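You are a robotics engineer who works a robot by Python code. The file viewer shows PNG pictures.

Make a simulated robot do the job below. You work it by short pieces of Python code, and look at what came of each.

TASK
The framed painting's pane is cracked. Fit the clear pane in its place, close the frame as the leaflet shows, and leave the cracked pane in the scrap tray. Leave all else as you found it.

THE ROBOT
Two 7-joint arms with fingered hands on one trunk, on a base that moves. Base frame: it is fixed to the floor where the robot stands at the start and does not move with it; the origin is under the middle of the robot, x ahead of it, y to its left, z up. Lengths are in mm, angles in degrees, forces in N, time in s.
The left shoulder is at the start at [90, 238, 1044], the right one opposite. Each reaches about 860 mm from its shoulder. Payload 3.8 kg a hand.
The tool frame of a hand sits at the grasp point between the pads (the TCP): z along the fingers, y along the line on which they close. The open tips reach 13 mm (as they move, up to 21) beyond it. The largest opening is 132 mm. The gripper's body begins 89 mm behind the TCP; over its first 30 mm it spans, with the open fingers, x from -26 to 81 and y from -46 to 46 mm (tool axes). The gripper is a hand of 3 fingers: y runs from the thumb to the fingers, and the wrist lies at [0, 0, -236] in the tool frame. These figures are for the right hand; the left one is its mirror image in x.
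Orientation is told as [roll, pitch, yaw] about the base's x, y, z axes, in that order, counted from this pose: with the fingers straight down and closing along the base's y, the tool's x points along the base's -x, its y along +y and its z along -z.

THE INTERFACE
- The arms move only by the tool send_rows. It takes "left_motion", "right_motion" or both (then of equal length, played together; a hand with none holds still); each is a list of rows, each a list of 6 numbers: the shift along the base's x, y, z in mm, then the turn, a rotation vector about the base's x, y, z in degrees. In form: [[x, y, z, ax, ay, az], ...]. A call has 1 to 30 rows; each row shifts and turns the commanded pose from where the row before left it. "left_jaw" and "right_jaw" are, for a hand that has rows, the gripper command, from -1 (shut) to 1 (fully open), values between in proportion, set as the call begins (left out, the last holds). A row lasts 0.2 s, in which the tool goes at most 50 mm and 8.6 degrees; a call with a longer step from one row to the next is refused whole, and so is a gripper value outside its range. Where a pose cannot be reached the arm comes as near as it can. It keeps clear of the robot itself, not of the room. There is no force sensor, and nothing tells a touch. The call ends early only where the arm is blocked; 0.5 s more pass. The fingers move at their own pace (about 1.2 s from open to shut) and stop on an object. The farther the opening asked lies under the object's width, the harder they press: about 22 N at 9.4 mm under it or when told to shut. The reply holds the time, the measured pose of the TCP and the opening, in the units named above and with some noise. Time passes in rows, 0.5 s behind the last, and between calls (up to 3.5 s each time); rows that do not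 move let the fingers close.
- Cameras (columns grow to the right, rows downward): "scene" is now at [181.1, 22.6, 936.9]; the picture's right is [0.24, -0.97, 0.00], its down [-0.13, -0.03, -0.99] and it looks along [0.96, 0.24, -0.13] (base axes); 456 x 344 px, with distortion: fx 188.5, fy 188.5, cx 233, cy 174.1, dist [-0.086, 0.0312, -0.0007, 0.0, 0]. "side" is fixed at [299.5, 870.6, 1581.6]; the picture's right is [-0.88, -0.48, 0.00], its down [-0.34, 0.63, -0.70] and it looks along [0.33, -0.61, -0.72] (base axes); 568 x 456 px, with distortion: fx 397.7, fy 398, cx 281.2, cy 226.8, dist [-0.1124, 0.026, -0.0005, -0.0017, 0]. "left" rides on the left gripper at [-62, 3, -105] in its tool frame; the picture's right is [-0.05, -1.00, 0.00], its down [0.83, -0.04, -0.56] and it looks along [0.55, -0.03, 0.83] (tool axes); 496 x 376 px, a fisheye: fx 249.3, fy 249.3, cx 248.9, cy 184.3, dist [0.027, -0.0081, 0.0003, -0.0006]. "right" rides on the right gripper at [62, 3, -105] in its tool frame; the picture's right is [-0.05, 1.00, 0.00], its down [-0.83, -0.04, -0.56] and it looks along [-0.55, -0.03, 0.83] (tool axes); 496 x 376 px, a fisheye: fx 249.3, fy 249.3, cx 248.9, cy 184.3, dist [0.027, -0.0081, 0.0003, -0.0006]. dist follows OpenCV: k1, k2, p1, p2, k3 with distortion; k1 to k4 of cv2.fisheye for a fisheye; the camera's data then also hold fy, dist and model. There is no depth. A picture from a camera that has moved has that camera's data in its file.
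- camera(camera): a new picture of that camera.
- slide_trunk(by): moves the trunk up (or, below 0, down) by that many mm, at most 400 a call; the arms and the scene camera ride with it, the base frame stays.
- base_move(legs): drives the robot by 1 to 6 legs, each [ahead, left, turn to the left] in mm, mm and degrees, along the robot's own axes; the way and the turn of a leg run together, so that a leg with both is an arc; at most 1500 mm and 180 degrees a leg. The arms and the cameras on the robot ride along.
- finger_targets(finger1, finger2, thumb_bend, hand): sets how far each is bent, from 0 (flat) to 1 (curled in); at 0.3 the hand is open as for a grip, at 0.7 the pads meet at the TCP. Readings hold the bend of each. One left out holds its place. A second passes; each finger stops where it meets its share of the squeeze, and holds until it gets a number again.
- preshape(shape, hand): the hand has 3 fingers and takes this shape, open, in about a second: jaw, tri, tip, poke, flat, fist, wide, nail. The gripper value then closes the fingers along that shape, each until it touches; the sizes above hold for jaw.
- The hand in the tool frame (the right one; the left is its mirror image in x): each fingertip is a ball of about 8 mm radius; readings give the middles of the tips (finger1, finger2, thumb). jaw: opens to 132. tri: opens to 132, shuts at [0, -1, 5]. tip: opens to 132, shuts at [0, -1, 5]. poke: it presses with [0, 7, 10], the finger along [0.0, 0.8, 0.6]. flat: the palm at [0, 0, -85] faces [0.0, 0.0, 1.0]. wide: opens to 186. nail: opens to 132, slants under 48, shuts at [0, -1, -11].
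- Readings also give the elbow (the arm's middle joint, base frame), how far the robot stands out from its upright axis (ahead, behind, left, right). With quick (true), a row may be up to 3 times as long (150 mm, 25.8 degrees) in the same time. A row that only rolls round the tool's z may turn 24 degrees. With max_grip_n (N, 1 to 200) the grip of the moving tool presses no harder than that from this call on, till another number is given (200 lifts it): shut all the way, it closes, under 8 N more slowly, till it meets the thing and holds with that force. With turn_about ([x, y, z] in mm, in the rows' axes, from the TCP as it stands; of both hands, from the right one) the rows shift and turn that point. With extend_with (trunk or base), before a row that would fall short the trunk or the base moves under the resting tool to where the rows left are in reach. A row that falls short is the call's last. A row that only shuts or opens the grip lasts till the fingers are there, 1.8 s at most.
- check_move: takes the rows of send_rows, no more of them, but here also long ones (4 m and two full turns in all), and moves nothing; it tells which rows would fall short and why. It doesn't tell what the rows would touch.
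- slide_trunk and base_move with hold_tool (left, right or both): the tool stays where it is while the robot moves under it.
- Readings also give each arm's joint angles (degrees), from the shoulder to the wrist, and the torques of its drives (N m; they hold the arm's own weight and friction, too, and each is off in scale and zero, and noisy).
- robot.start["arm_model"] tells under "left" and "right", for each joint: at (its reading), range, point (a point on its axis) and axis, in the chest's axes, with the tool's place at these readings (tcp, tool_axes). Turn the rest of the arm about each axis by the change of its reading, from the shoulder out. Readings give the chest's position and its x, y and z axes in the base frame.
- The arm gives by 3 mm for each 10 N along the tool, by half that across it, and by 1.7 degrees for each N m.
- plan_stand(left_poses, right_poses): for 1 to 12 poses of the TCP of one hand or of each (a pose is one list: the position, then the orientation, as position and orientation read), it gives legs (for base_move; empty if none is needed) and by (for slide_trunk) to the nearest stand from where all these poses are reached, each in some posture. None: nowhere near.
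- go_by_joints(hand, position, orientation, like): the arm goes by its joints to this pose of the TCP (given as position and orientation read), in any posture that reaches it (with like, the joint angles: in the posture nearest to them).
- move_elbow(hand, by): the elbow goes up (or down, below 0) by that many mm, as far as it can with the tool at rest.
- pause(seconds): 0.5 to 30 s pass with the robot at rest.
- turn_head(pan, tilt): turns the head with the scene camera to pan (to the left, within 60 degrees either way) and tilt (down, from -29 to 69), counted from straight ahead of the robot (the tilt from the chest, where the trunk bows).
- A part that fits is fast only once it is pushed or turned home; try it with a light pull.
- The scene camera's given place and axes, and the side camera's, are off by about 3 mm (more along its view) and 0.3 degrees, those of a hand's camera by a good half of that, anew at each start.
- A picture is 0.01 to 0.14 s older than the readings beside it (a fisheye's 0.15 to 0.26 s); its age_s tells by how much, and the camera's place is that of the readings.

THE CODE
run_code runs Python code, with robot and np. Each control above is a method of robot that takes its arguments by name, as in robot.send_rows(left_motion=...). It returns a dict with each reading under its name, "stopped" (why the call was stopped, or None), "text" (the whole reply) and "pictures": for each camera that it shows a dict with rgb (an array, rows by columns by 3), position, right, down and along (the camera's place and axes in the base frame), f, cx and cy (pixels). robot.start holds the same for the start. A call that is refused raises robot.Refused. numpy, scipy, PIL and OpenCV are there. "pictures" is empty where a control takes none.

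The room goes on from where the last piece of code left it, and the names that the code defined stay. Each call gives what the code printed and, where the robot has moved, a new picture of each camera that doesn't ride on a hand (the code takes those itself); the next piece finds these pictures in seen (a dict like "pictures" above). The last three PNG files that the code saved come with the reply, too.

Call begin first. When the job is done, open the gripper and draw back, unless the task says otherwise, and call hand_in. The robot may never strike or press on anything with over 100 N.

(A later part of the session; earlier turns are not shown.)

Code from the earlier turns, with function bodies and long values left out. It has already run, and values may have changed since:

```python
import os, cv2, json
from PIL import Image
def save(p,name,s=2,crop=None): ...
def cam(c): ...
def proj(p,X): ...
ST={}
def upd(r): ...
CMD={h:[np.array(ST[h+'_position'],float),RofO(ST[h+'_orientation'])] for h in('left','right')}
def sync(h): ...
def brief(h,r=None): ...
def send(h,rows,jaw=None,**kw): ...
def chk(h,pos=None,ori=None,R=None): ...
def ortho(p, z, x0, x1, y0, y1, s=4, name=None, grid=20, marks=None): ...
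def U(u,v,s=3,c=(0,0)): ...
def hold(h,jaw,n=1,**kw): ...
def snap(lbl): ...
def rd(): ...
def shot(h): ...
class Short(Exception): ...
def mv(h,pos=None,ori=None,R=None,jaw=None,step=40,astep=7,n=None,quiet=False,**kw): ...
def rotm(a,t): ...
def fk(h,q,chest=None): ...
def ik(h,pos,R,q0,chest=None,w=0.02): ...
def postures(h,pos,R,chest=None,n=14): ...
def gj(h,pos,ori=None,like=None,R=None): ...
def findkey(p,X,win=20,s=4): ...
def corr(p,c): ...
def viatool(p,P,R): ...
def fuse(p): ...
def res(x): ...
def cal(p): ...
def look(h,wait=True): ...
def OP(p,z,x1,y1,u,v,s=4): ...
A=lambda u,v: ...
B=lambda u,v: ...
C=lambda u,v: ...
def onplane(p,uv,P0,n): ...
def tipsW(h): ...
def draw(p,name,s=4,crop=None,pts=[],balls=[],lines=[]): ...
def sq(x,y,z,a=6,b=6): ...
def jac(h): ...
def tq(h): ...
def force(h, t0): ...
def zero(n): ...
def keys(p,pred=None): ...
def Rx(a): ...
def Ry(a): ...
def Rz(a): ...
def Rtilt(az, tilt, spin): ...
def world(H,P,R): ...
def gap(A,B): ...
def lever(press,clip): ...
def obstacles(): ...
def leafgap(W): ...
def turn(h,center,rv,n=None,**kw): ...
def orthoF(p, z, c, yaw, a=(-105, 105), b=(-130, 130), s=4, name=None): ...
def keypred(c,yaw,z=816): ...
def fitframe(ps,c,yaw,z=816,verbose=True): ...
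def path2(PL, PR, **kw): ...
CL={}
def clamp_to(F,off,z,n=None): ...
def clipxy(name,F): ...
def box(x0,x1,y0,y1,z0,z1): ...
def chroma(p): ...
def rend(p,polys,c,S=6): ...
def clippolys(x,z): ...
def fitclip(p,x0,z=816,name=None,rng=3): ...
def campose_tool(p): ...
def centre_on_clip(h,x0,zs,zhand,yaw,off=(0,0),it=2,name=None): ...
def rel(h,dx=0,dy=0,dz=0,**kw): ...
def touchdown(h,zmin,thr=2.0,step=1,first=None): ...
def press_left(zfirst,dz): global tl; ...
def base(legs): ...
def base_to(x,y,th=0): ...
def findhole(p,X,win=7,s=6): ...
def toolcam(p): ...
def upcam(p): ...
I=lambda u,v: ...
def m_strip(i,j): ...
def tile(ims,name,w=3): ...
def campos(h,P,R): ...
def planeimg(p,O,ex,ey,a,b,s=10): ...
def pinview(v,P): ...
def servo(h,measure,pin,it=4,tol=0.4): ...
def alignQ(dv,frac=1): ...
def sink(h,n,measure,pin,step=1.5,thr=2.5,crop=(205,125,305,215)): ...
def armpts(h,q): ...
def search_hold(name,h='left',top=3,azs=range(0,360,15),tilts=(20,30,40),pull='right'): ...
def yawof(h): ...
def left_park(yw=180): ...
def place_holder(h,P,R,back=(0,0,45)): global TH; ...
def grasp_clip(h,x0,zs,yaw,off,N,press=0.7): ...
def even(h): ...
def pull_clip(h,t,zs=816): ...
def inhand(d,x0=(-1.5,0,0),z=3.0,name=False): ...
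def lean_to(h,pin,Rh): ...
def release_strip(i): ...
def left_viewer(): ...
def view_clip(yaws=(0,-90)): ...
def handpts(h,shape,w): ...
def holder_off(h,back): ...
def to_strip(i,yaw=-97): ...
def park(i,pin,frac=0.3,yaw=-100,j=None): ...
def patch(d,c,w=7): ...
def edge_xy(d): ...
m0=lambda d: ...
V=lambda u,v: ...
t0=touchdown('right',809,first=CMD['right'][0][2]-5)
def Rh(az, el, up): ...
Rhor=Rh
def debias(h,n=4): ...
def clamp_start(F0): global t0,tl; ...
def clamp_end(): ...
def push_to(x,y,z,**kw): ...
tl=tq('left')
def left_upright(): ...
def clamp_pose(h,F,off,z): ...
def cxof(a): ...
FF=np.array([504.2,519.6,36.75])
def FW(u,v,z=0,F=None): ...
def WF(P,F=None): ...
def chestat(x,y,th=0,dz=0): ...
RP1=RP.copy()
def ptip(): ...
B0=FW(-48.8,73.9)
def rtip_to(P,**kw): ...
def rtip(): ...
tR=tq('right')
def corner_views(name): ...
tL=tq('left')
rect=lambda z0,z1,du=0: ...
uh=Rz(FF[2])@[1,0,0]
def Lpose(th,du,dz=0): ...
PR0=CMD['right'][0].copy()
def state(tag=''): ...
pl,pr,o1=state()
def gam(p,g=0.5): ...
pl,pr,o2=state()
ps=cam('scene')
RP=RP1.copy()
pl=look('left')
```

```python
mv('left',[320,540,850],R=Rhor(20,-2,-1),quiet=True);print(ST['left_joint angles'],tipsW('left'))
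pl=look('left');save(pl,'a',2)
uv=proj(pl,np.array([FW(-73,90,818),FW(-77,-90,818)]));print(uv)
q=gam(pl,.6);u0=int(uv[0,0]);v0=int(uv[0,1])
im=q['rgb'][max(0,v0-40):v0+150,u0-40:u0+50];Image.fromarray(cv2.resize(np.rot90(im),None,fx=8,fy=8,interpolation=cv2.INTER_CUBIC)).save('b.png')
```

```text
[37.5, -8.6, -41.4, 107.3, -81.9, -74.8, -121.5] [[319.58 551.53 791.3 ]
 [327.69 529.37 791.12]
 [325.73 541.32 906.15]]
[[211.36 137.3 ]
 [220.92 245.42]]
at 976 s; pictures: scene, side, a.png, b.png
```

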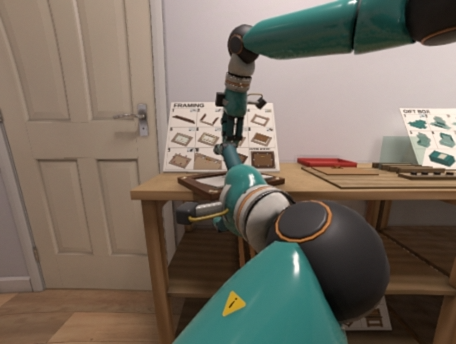

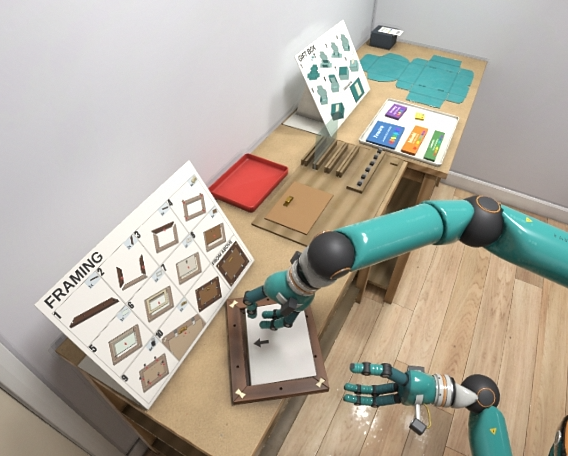

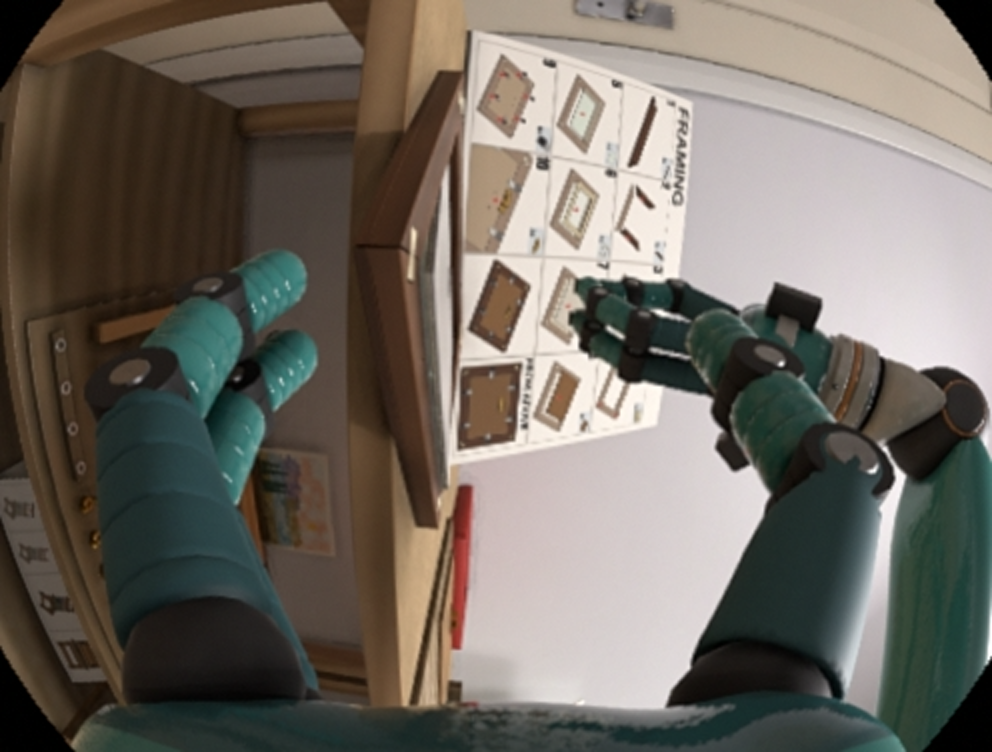

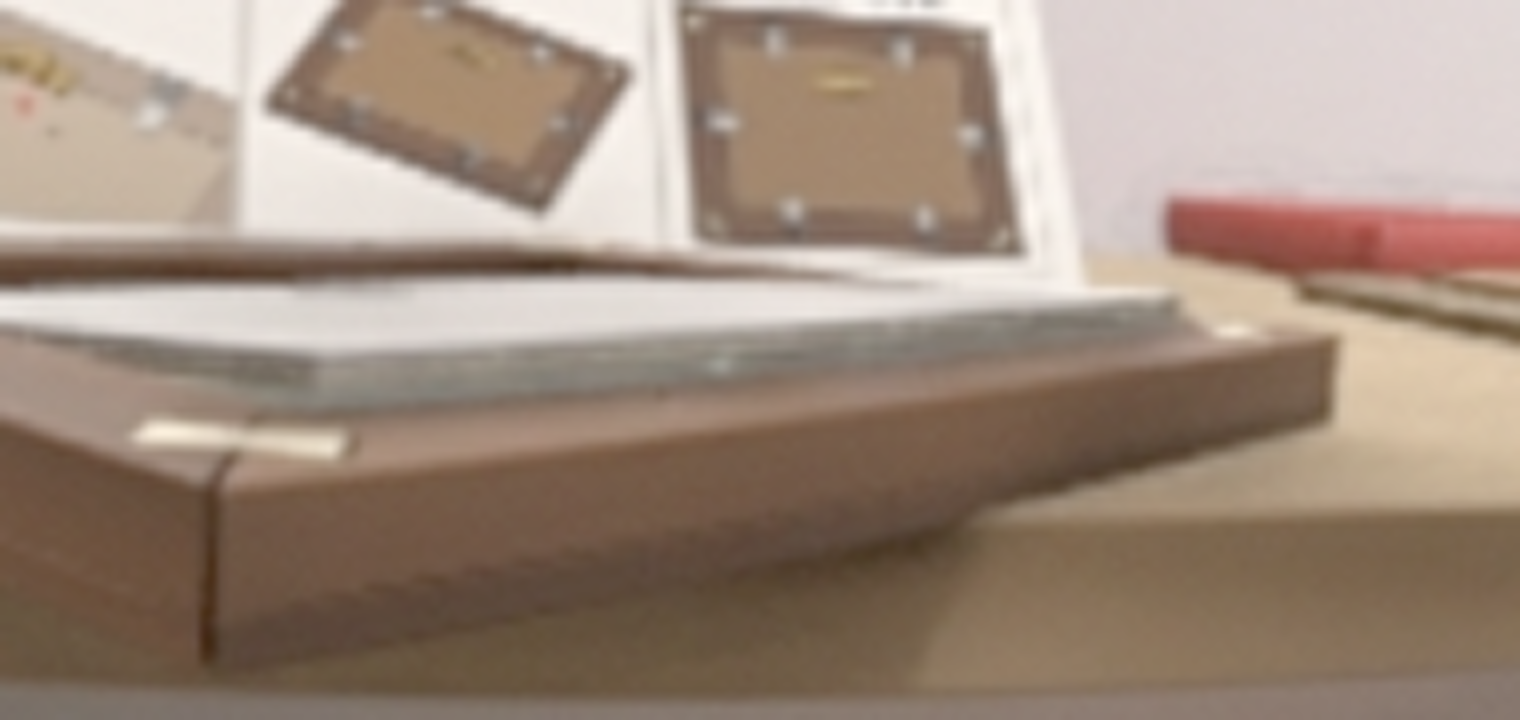

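```python
mv('left',[315,600,860],R=Rhor(0,-5,-1),quiet=True)
left_upright()
mv('right',[470,400,950],[0,0,90],jaw=0.5,quiet=True)
for y in(30,-20,-58): mv('right',ori=[0,0,y],quiet=True,astep=20)
mv('left',[300,680,950],[0,0,110],quiet=True);mv('right',[400,390,950],quiet=True)
base_to(-44,517,0)
P,R=clamp_pose('left',FF,8,900);mv('left',P,R=R)
P,R=clamp_pose('right',FF,8,900);mv('right',P,R=R)
pl=look('left');pr=look('right',False);save(pl,'a');save(pr,'b')
F=fitframe([pl,pr],FF[:2],FF[2])
```

```text
[116.3, 76.6, -85.2, 135.7, 42.0, -70.2, -90.5] [124.0, 979.9, 1120.3]
left pos [399.1, 677.8, 930.2] ori [0.1, 0.3, 90.1] w 97.8 err [-0.9 -2.2  0.2] stop None
[128.6, 58.1, -85.6, 78.7, 106.5, -91.4, -131.5] [178.5, 883.8, 1150.9]
[-43.9, 513.8, -0.0] None []
left pos [418.9, 630.5, 899.9] ori [0.1, -0.1, 121.2] w 97.8 err [-1.24 -1.68 -0.1 ] stop None
right pos [570.4, 395.7, 899.7] ori [-0.1, 0.1, -58.5] w 98.6 err [-3.44 -0.55 -0.3 ] stop None
frame [503.62 519.89  36.73] n 5 res [ 0.1 -0.6  0.5 -0.2 -0.3  0.1 -0.2  0.4 -0.2  0.3]
at 996 s; pictures: scene, side, a.png, b.png
```

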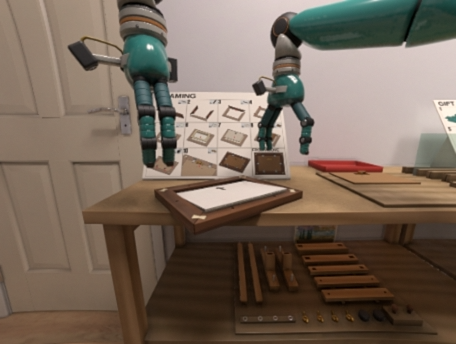

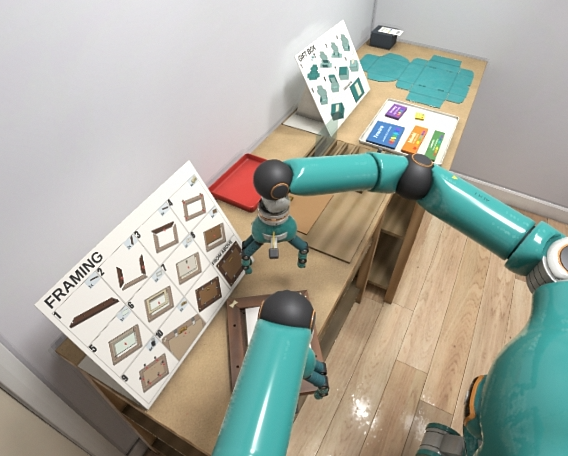

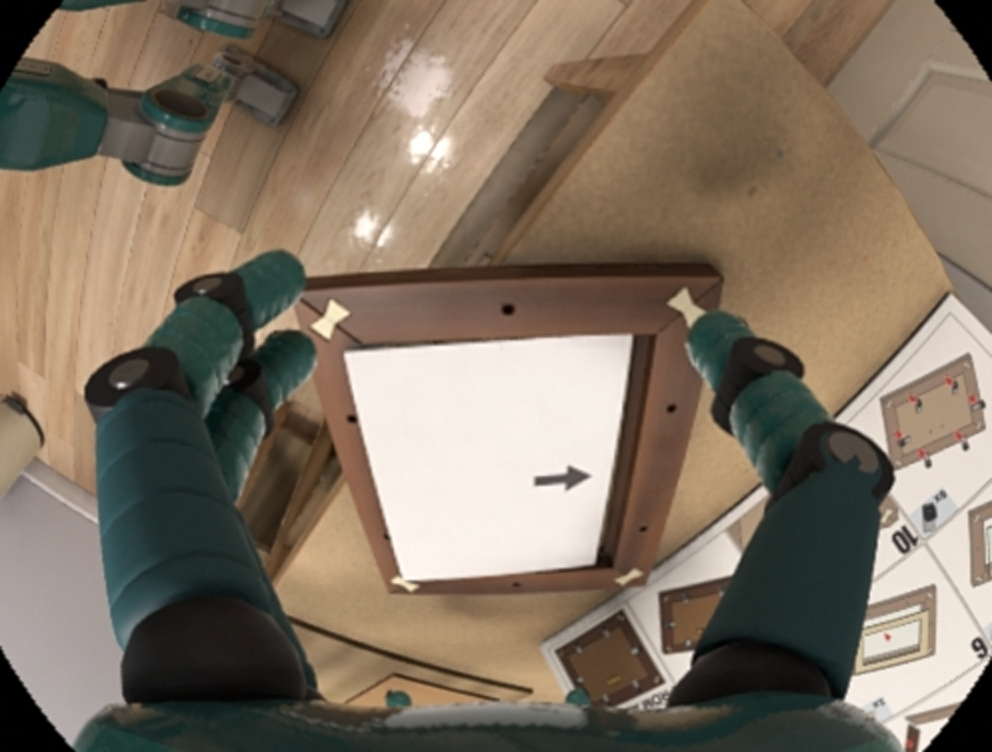

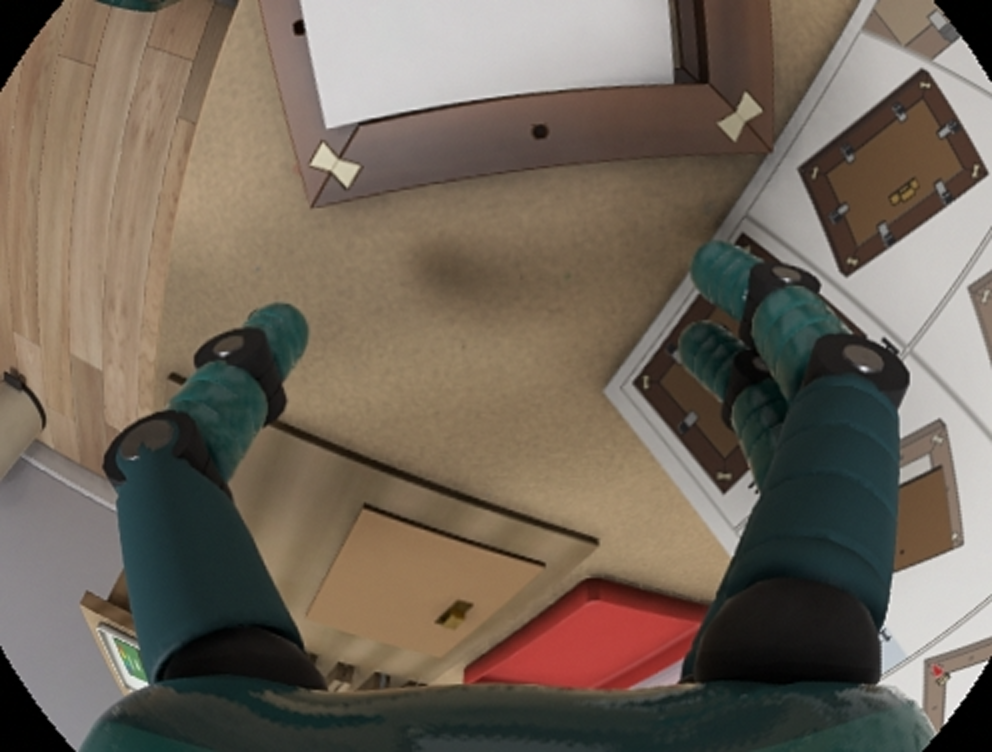

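```python
F0=np.array([503.8,519.8,36.75])
def clamp_start(F0,zs=890):
    for h in('left','right'):
        P,R=clamp_pose(h,F0,8,zs);mv(h,P,R=R,jaw=0.5,quiet=True,astep=8);debias(h);mv(h,P,quiet=True)
    CL.update(F=np.array(F0,float),off=8,z=zs)
    clamp_to(F0,7,830,n=3);clamp_to(F0,7,817,n=3)
    global tl,t0
    clamp_to(F0,4,817,n=1);tl=tq('left');t0=tq('right');vv=Rz(F0[2])@[0,1,0]
    for off in(1,-1,-2,-3,-3.7):
        clamp_to(F0,off,817);fl,fr=force('left',tl),force('right',t0);print(off,ST['left_position'],ST['right_position'],fl,fr)
        if (fr-fl)@vv>7: break
    return off
off=clamp_start(F0);print(off)
clamp_to([509,520,30],off,817,n=4);clamp_to([513.5,520.5,25],off,817,n=3);clamp_to([518.5,521,20],off,817,n=3)
clamp_to([526,521.3,10],off,817,n=5);clamp_to([529.2,521.3,0],off,817,n=5)
pl=look('left');pr=look('right',False);save(pl,'a');save(pr,'b')
F=fitframe([pl,pr],(529,521),0)
```

```text
left bias [-0.54 -0.05  0.9 ]
right bias [-2.24 -0.65  0.1 ]
1 [424.1, 625.9, 816.4] [570.8, 402.7, 817.8] [0.03 0.63 1.17] [ 1.06 -0.09  0.18]
-1 [424.2, 624.1, 819.0] [569.6, 403.4, 817.7] [ 1.45 -1.73 -0.18] [-0.26 -0.13 -0.21]
-2 [424.5, 623.7, 818.9] [567.7, 404.3, 818.0] [ 3.47 -3.24 -0.95] [-1.15  2.87  0.18]
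-2
frame [531.24 520.17  -0.52] n 3 res [-0.7  1.   1.2 -0.  -0.5 -0.9]
at 1016 s; pictures: scene, side, a.png, b.png
```

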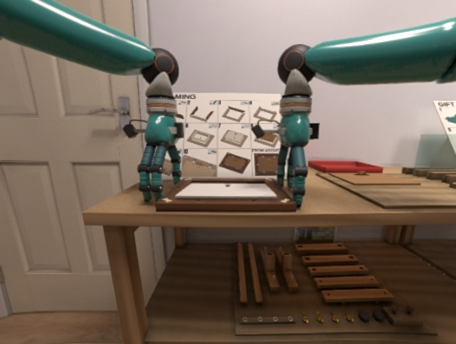

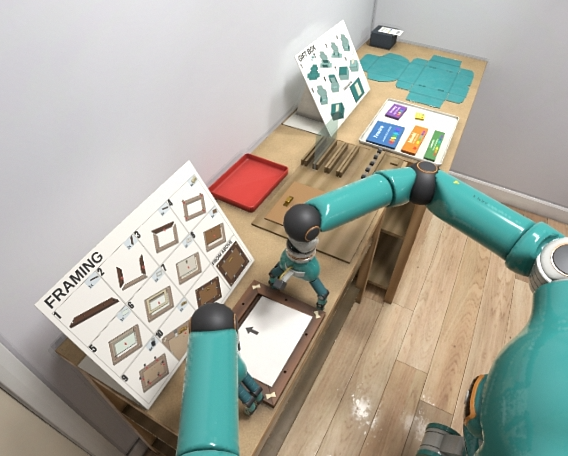

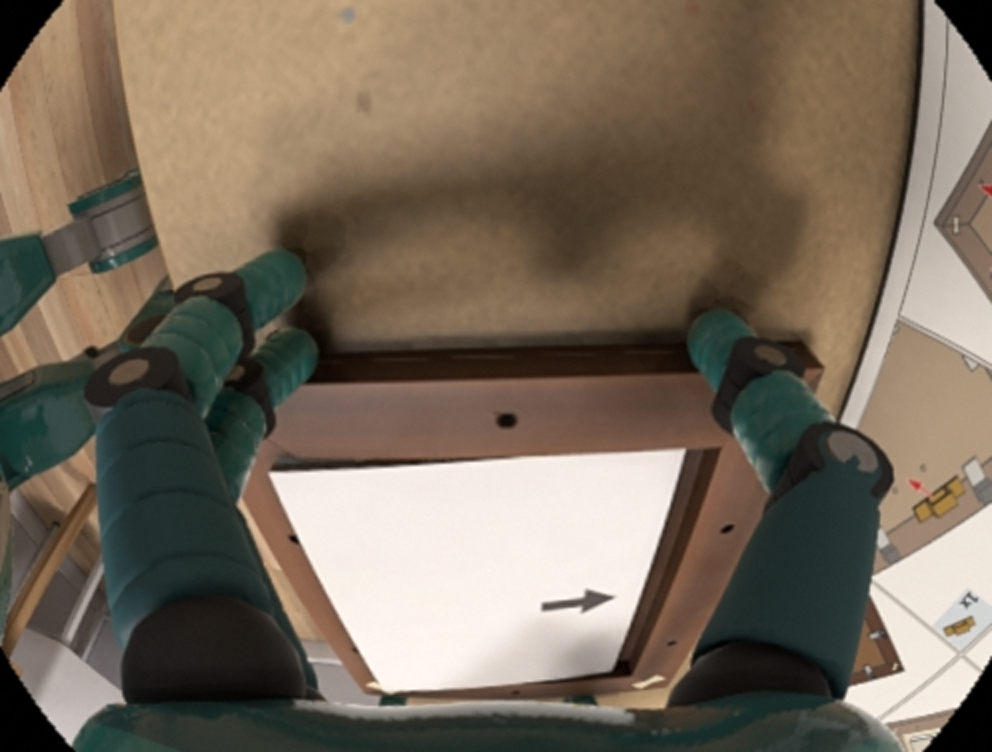

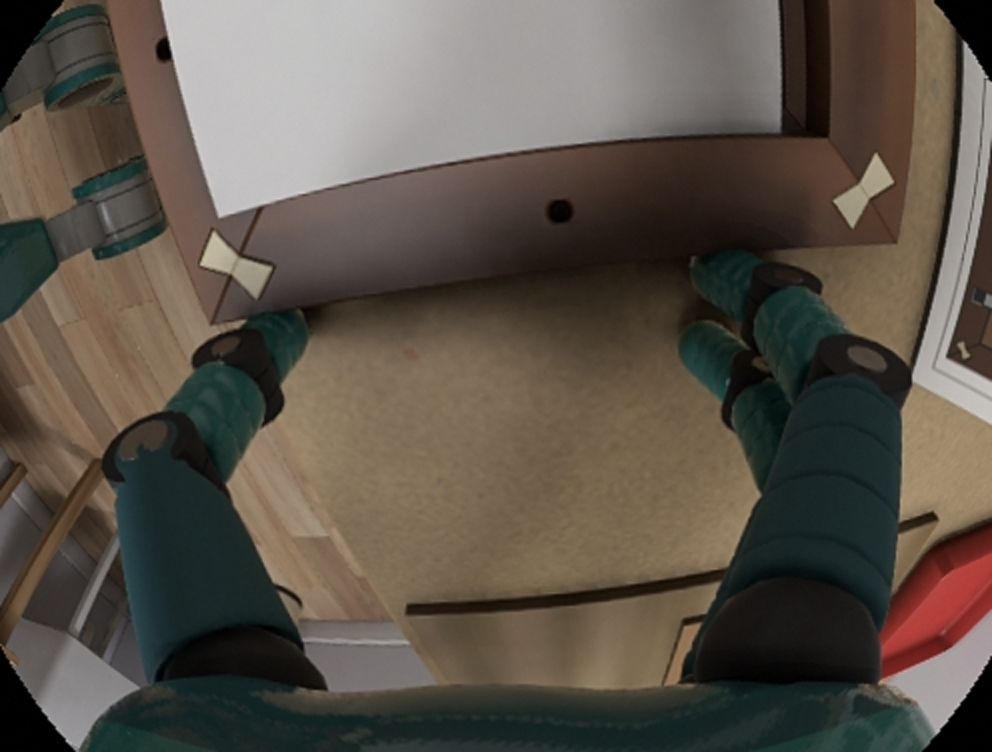

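```python
clamp_to([527.2,522.3,0.5],off,817,n=2)
Fc=CL['F'].copy();clamp_to(Fc,1,817,n=2);clamp_to(Fc,7,817,n=2);clamp_to(Fc,7,900,n=4)
pl=look('left');pr=look('right',False)
FF=fitframe([pl,pr],(529,521),0)
orthoF(pl,816,FF[:2],FF[2],name='a')
mv('left',[470,680,950],[0,0,90],quiet=True)
mv('right',[520,380,950],quiet=True)
for y in(-30,30,90): mv('right',ori=[0,0,y],quiet=True,astep=20)
base_to(-185,517,0)
def left_level():
    mv('left',[350,660,900],R=Rhor(-10,-40,-1),quiet=True)
    upd(robot.move_elbow(hand='left',by=-300));print(ST['left_joint angles'],ST['left_elbow'])
    mv('left',[330,640,860],R=Rhor(-10,-15,-1),quiet=True)
left_level()
mv('left',[350,570,835],R=Rhor(0,-5,-1));print(ST['left_joint angles'],ST['left_elbow'])
pl=look('left');save(pl,'b')
```

```text
frame [528.86 521.42   0.45] n 5 res [-0.2 -0.8  0.2 -1.1 -0.2  0.   0.5  0.7 -0.3  1.1]
[-180.6, 517.3, -0.3] None []
[60.3, 31.1, -12.3, 137.6, 20.0, -110.0, -144.7] [100.6, 865.4, 817.2]
left pos [352.0, 568.1, 834.3] ori [-85.1, 0.1, 89.8] w 98.7 err [ 2.  -1.9 -0.7] stop None
[33.7, 7.4, -34.8, 123.4, -52.3, -59.3, -133.5] [-65.2, 765.1, 716.1]
at 1036 s; pictures: scene, side, a.png, b.png
```

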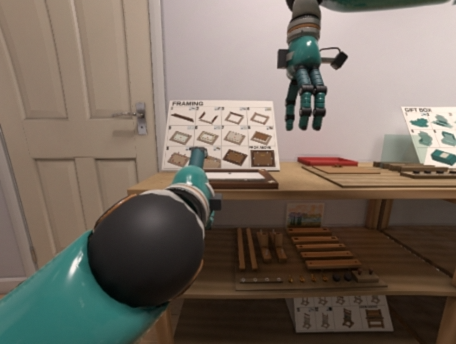

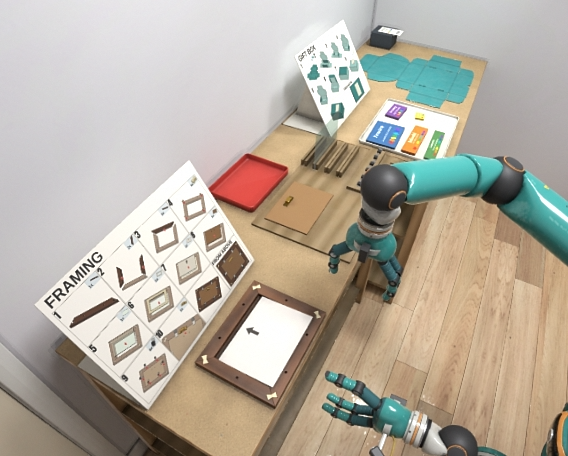

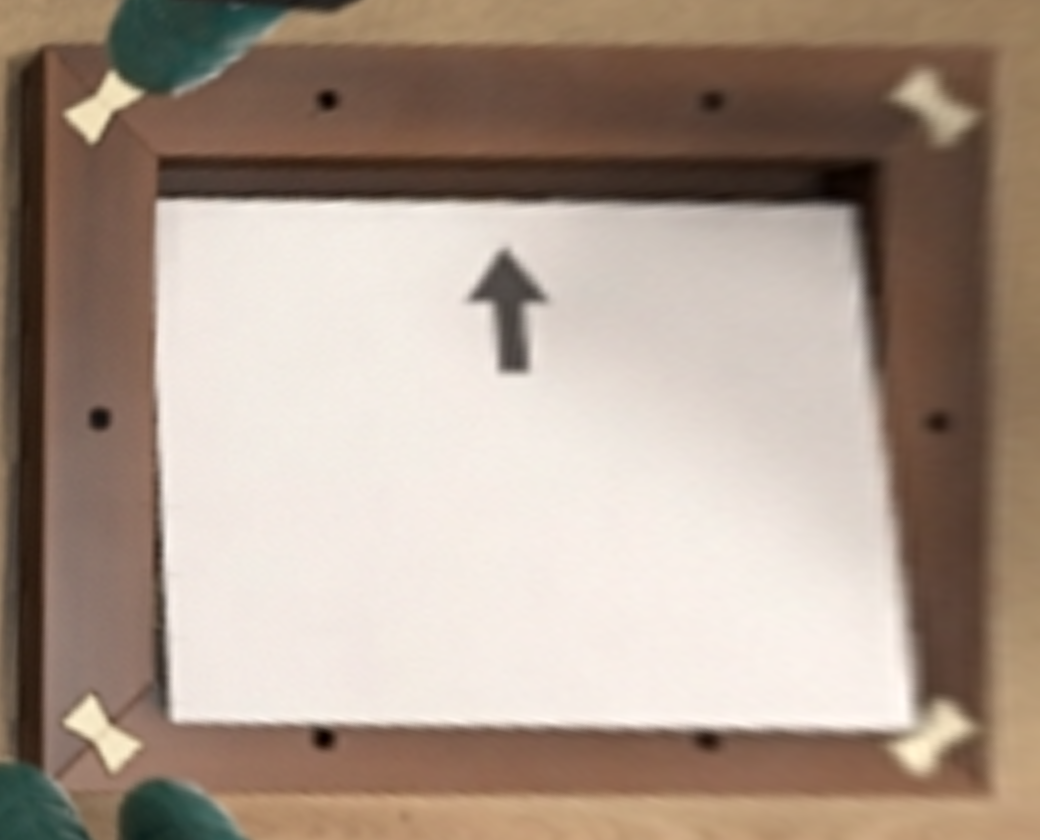

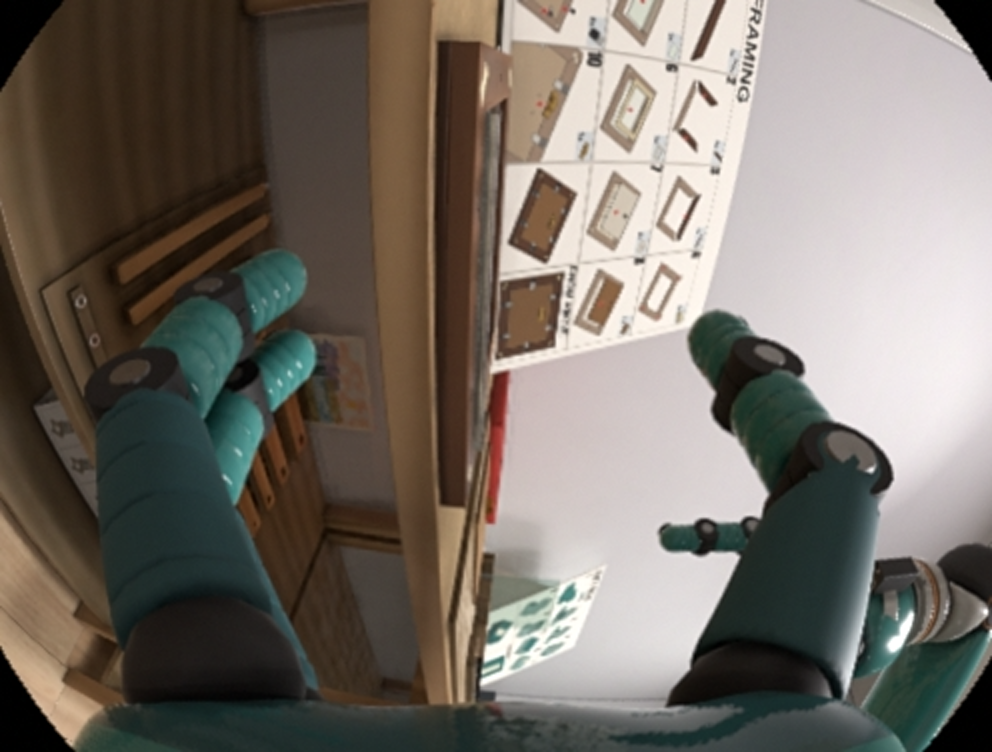

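```python
RR=Rtilt(180,30,90)
hold('right',-0.85,1)
mv('right',[490,470,930],R=RR,quiet=True);rd();RT=np.mean(ST['right_fingertips'][:2],0);print(RT,ST['right_joint angles'])
rtip_to(FW(20,4,850));debias('right');rtip_to(FW(20,4,836))
def rpress(P,z0,zmin,thr=3.0):
    global tR
    rtip_to([P[0],P[1],z0+4],step=6);rtip_to([P[0],P[1],z0+2]);tR=tq('right');z=z0+1
    while z>=zmin:
        rtip_to([P[0],P[1],z]);f=force('right',tR);print('  ',z,rtip(),f)
        if f[2]<-thr:break
        z-=1
def rdrag(d,dzdx=0.03,step=3,chunk=6,lo=2.0,hi=5.5):
    d=np.array([d[0],d[1],0.]);L=np.linalg.norm(d);n=int(np.ceil(L/chunk));dz=0
    for i in range(n):
        mv('right',CMD['right'][0]+d/n+[0,0,-dzdx*d[0]/n+dz],step=step,quiet=True);f=force('right',tR)
        dz=0.6 if -f[2]>hi else(-0.6 if -f[2]<lo else 0);print('  ',rtip(),f)
def edgeview(pl,name=None,P=None,s=8):
    uv=proj(pl,np.array([FW(-85,90,820) if P is None else P]))[0];u0,v0=int(uv[0]),int(uv[1])
    im=np.pad(gam(pl,.65)['rgb'],((200,200),(200,200),(0,0)))[v0+160:v0+350,u0+165:u0+235]
    im=cv2.resize(np.ascontiguousarray(np.rot90(im)),None,fx=s,fy=s,interpolation=cv2.INTER_CUBIC)
    if name:Image.fromarray(im).save(name+'.png')
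    return im
mv('left',[375,570,838],quiet=True)
rpress(FW(20,4),823,816)
pl=look('left');e0=edgeview(pl)
rdrag([-12,0])
pl=look('left');pr=look('right',False);tile([e0,edgeview(pl)],'a',1);save(pr,'b')
```

```text
[ 0.45 13.3   4.85] [119.4, 44.2, -69.8, 82.2, 68.3, -84.2, -115.5]
right bias [ 1.31 -1.   -0.93]
   824 [548.33 525.4  822.63] [ 0.26  0.26 -0.17]
   823 [548.93 525.39 822.53] [ 0.13  0.07 -0.05]
   822 [548.93 525.39 822.13] [-0.28 -0.09 -0.82]
   821 [549.23 525.59 822.53] [ 0.53  0.35 -1.94]
   820 [548.43 525.99 820.33] [-0.31 -0.06 -2.29]
   819 [548.93 526.09 820.23] [ 0.08  0.21 -3.37]
   [542.86 527.17 821.7 ] [-2.81 -1.02 -3.56]
   [538.46 525.77 822.8 ] [-2.96 -0.85 -4.95]
at 1053 s; pictures: scene, side, a.png, b.png
```

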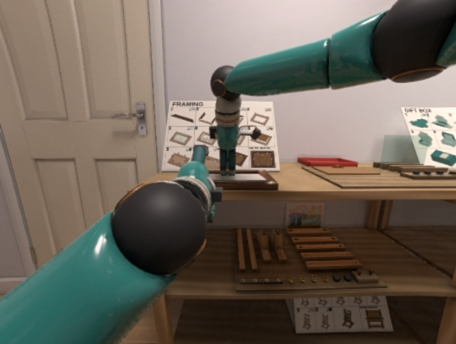

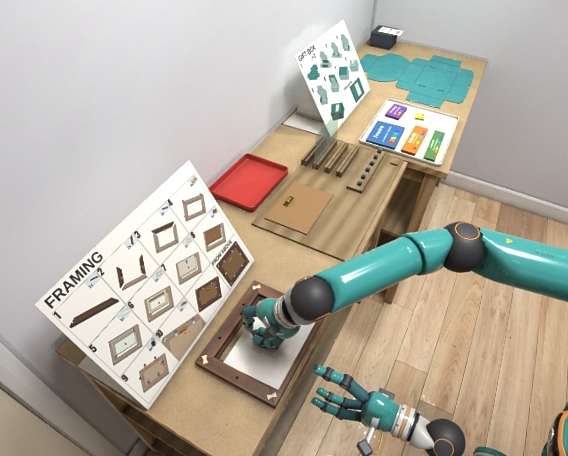

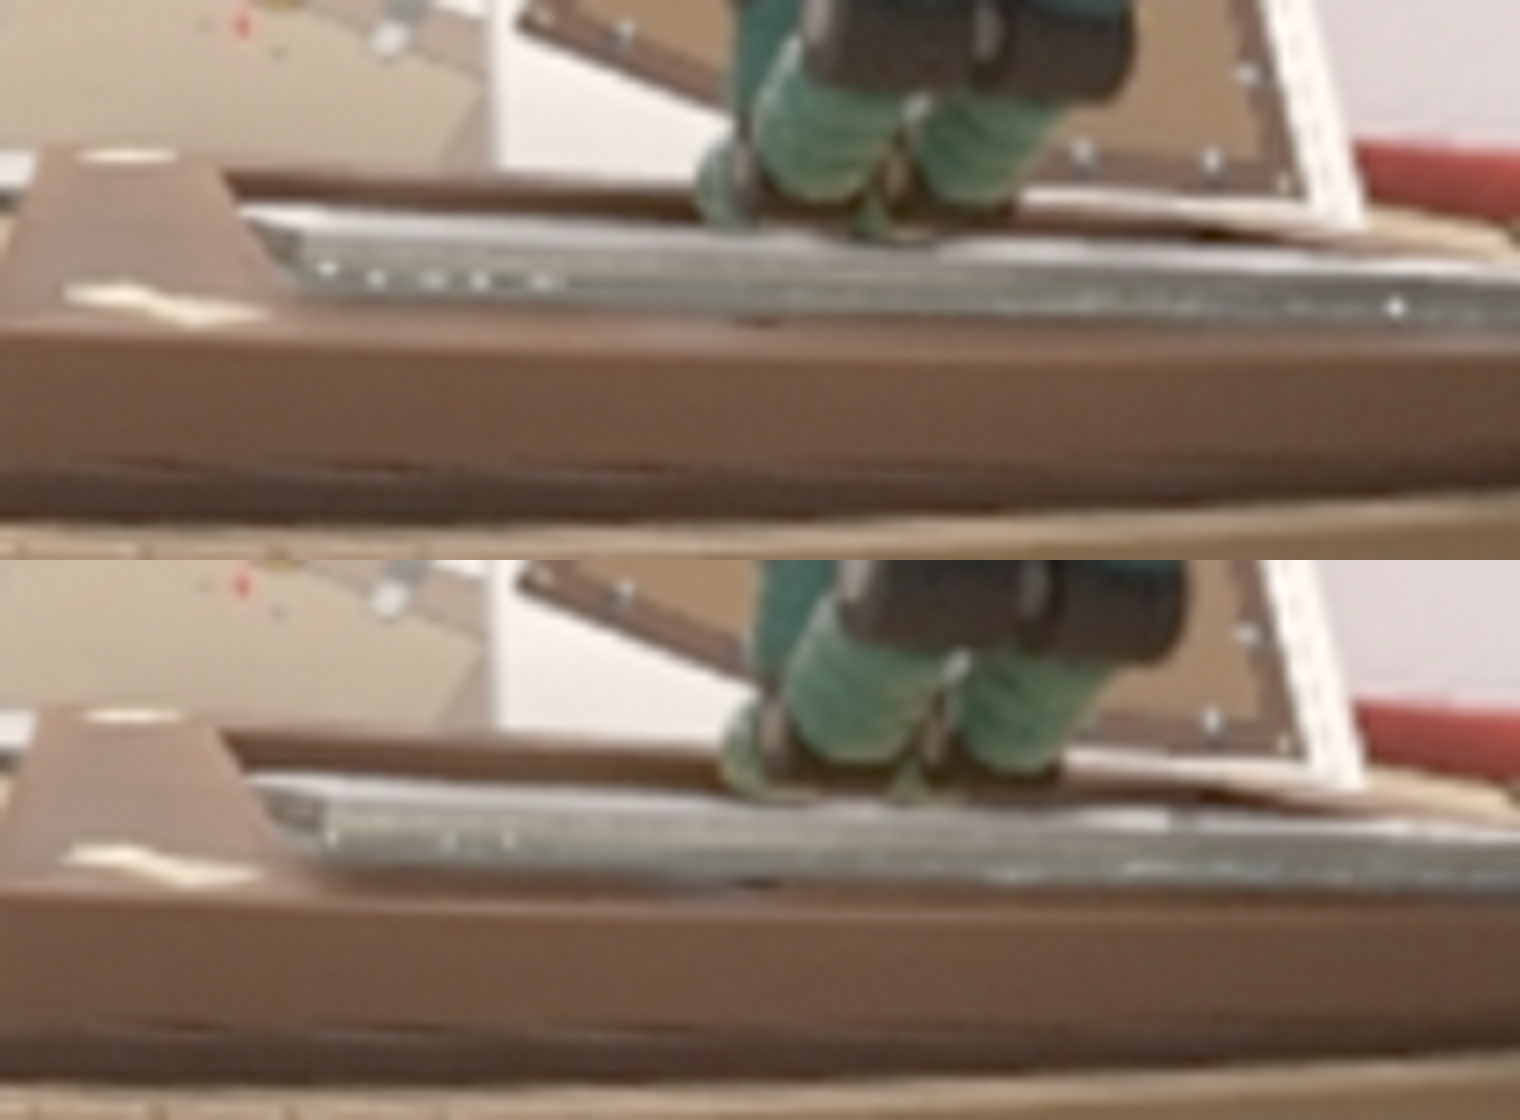

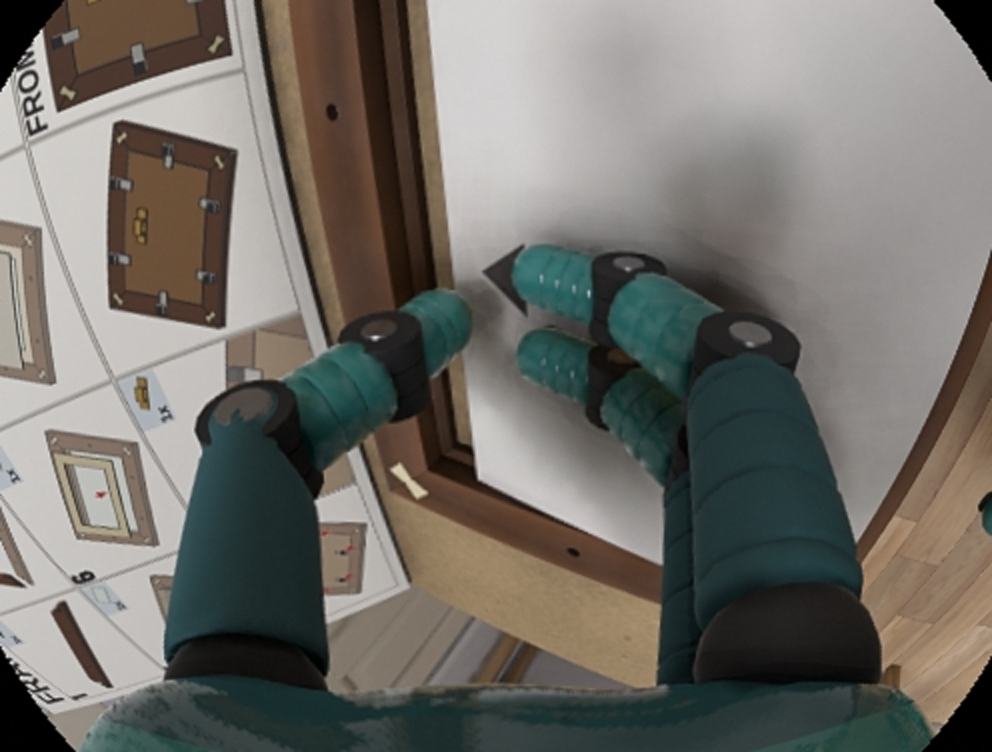

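```python
rdrag([-20,0],dzdx=0.045)
rel('right',dz=12,step=4)
pl=look('left');pr=look('right',False);edgeview(pl,'a',FW(-105,90,823));save(pr,'b')
rel('right',dz=70,dx=-30,dy=-30);pr=look('right');orthoF(pr,826,FF[:2],FF[2],a=(-130,100),name='c')
```

```text
[531.76 525.97 823.5 ] [-2.78 -1.24 -5.33]
   [528.66 526.47 822.8 ] [-2.93 -0.63 -5.27]
   [522.66 525.77 824.  ] [-3.   -1.07 -4.33]
   [519.36 526.07 823.6 ] [-3.25 -0.5  -5.45]
at 1059 s; pictures: scene, side, a.png, b.png, c.png
```

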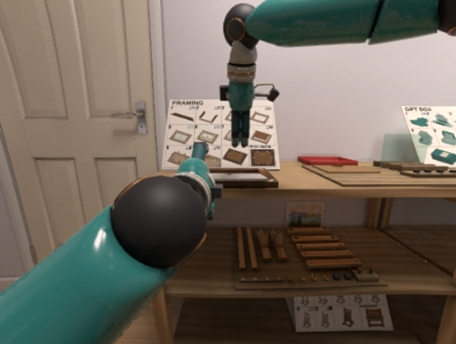

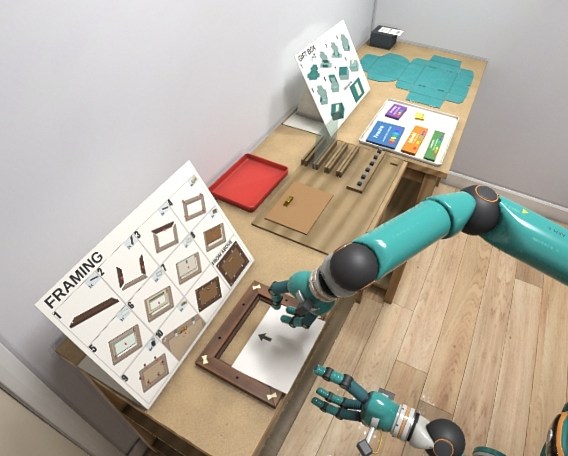

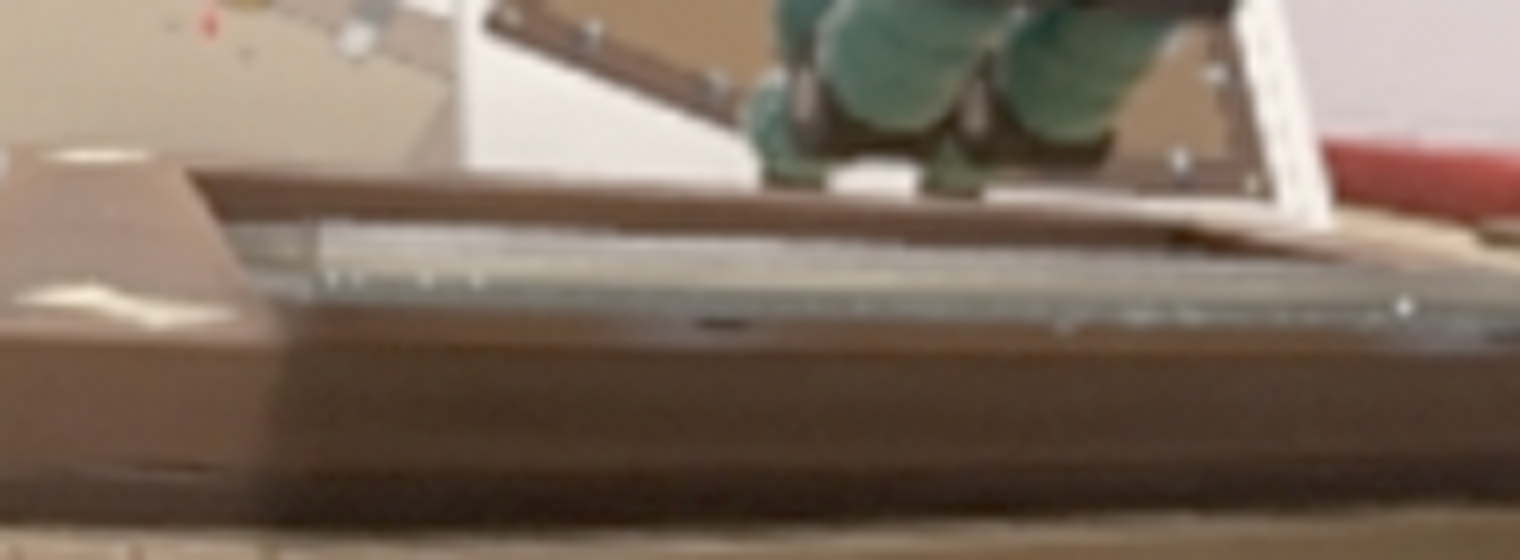

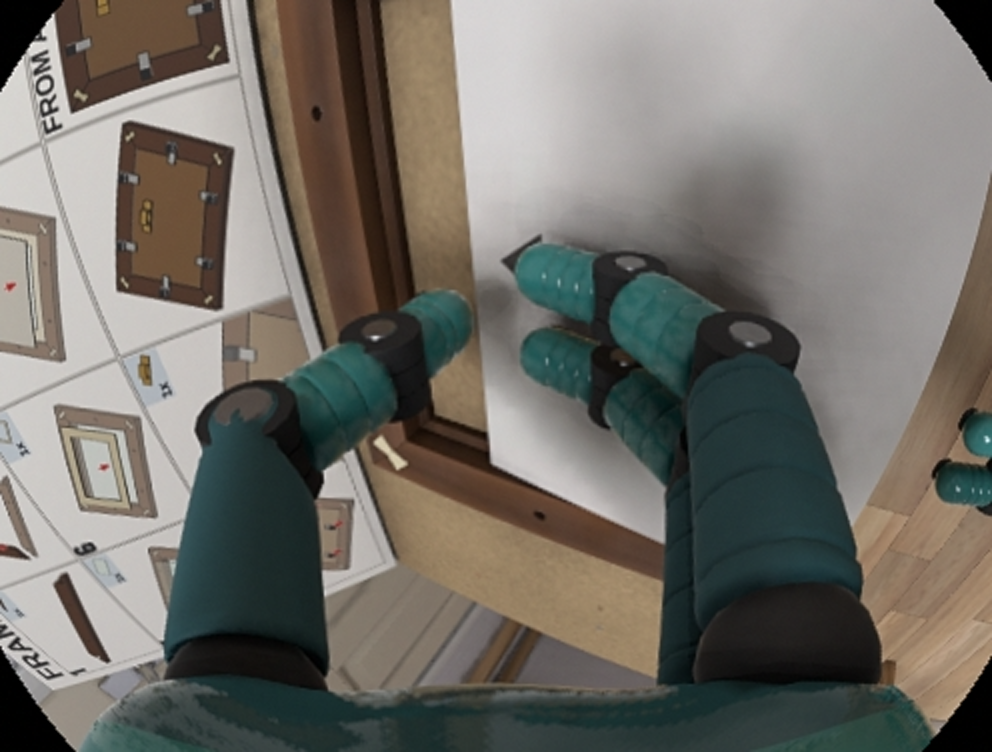

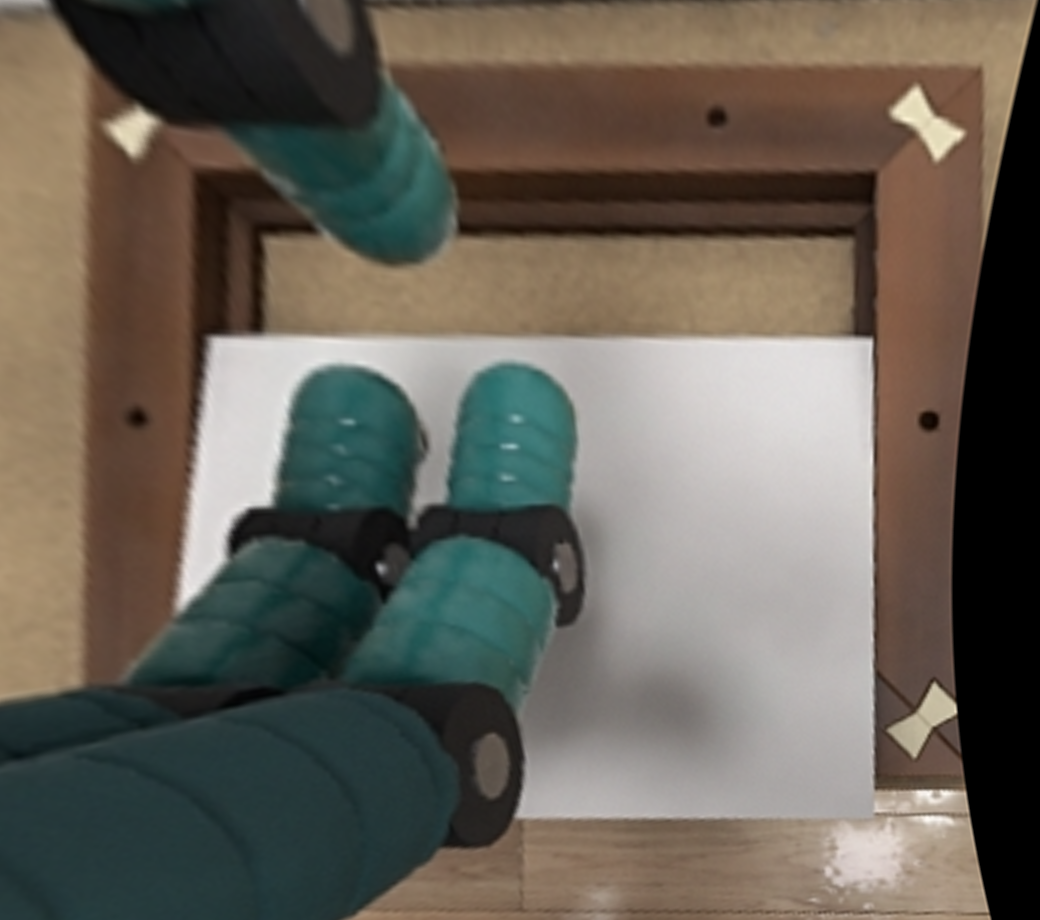

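```python
RR=Rtilt(180,5,90)
RP=Rhor(0,10,-1)
mv('left',[370,521,790],R=RP,quiet=True)
upd(robot.finger_targets(hand='left',finger1=0.73,finger2=0.73,thumb_bend=0.15));upd(robot.pause(seconds=1.0));debias('left')
print(ST['left_fingertips'],ST['left_bend'])
TIP=np.mean(ST['left_fingertips'][:2],0);TIP[0]=0
for x in(494,470):
    Pr=np.array([x,521,826])-RR@RT
    print(gap(world(handpts('right','jaw',10),Pr,RR),world(handpts('left','jaw',170),np.array([421.7,521,815])-RP@TIP,RP)),ik('right',Pr,RR,np.array(ST['right_joint angles'])))
push_to(410,521.4,800);push_to(421.7,521.4,806,step=4)
pl=look('left');save(pl,'a',3)
draw(gam(pl,.65),'b',6,(170,80,340,240),balls=list(tipsW('left')[:2]),lines=[[FW(-104.5,-90,820.8),FW(-104.5,90,820.8)]])
```

```text
left bias [ 0.97 -0.12 -1.5 ]
[[-12.0, 2.1, 1.4], [11.6, 3.3, 1.9], [-0.2, -94.3, -6.3]] [0.73, 0.73, 0.27]
39.1 (array([ 123.07,    9.3 ,  -72.72,   11.56,   85.7 ,  -86.32, -151.67]), np.float64(1.4390553403297965), np.float64(9.55706457110958))
16.3 (array([ 121.2 ,   21.91,  -78.37,   39.83,   90.38,  -86.01, -136.05]), np.float64(0.007539286246835576), np.float64(28.987357022631272))
at 1068 s; pictures: scene, side, a.png, b.png
```

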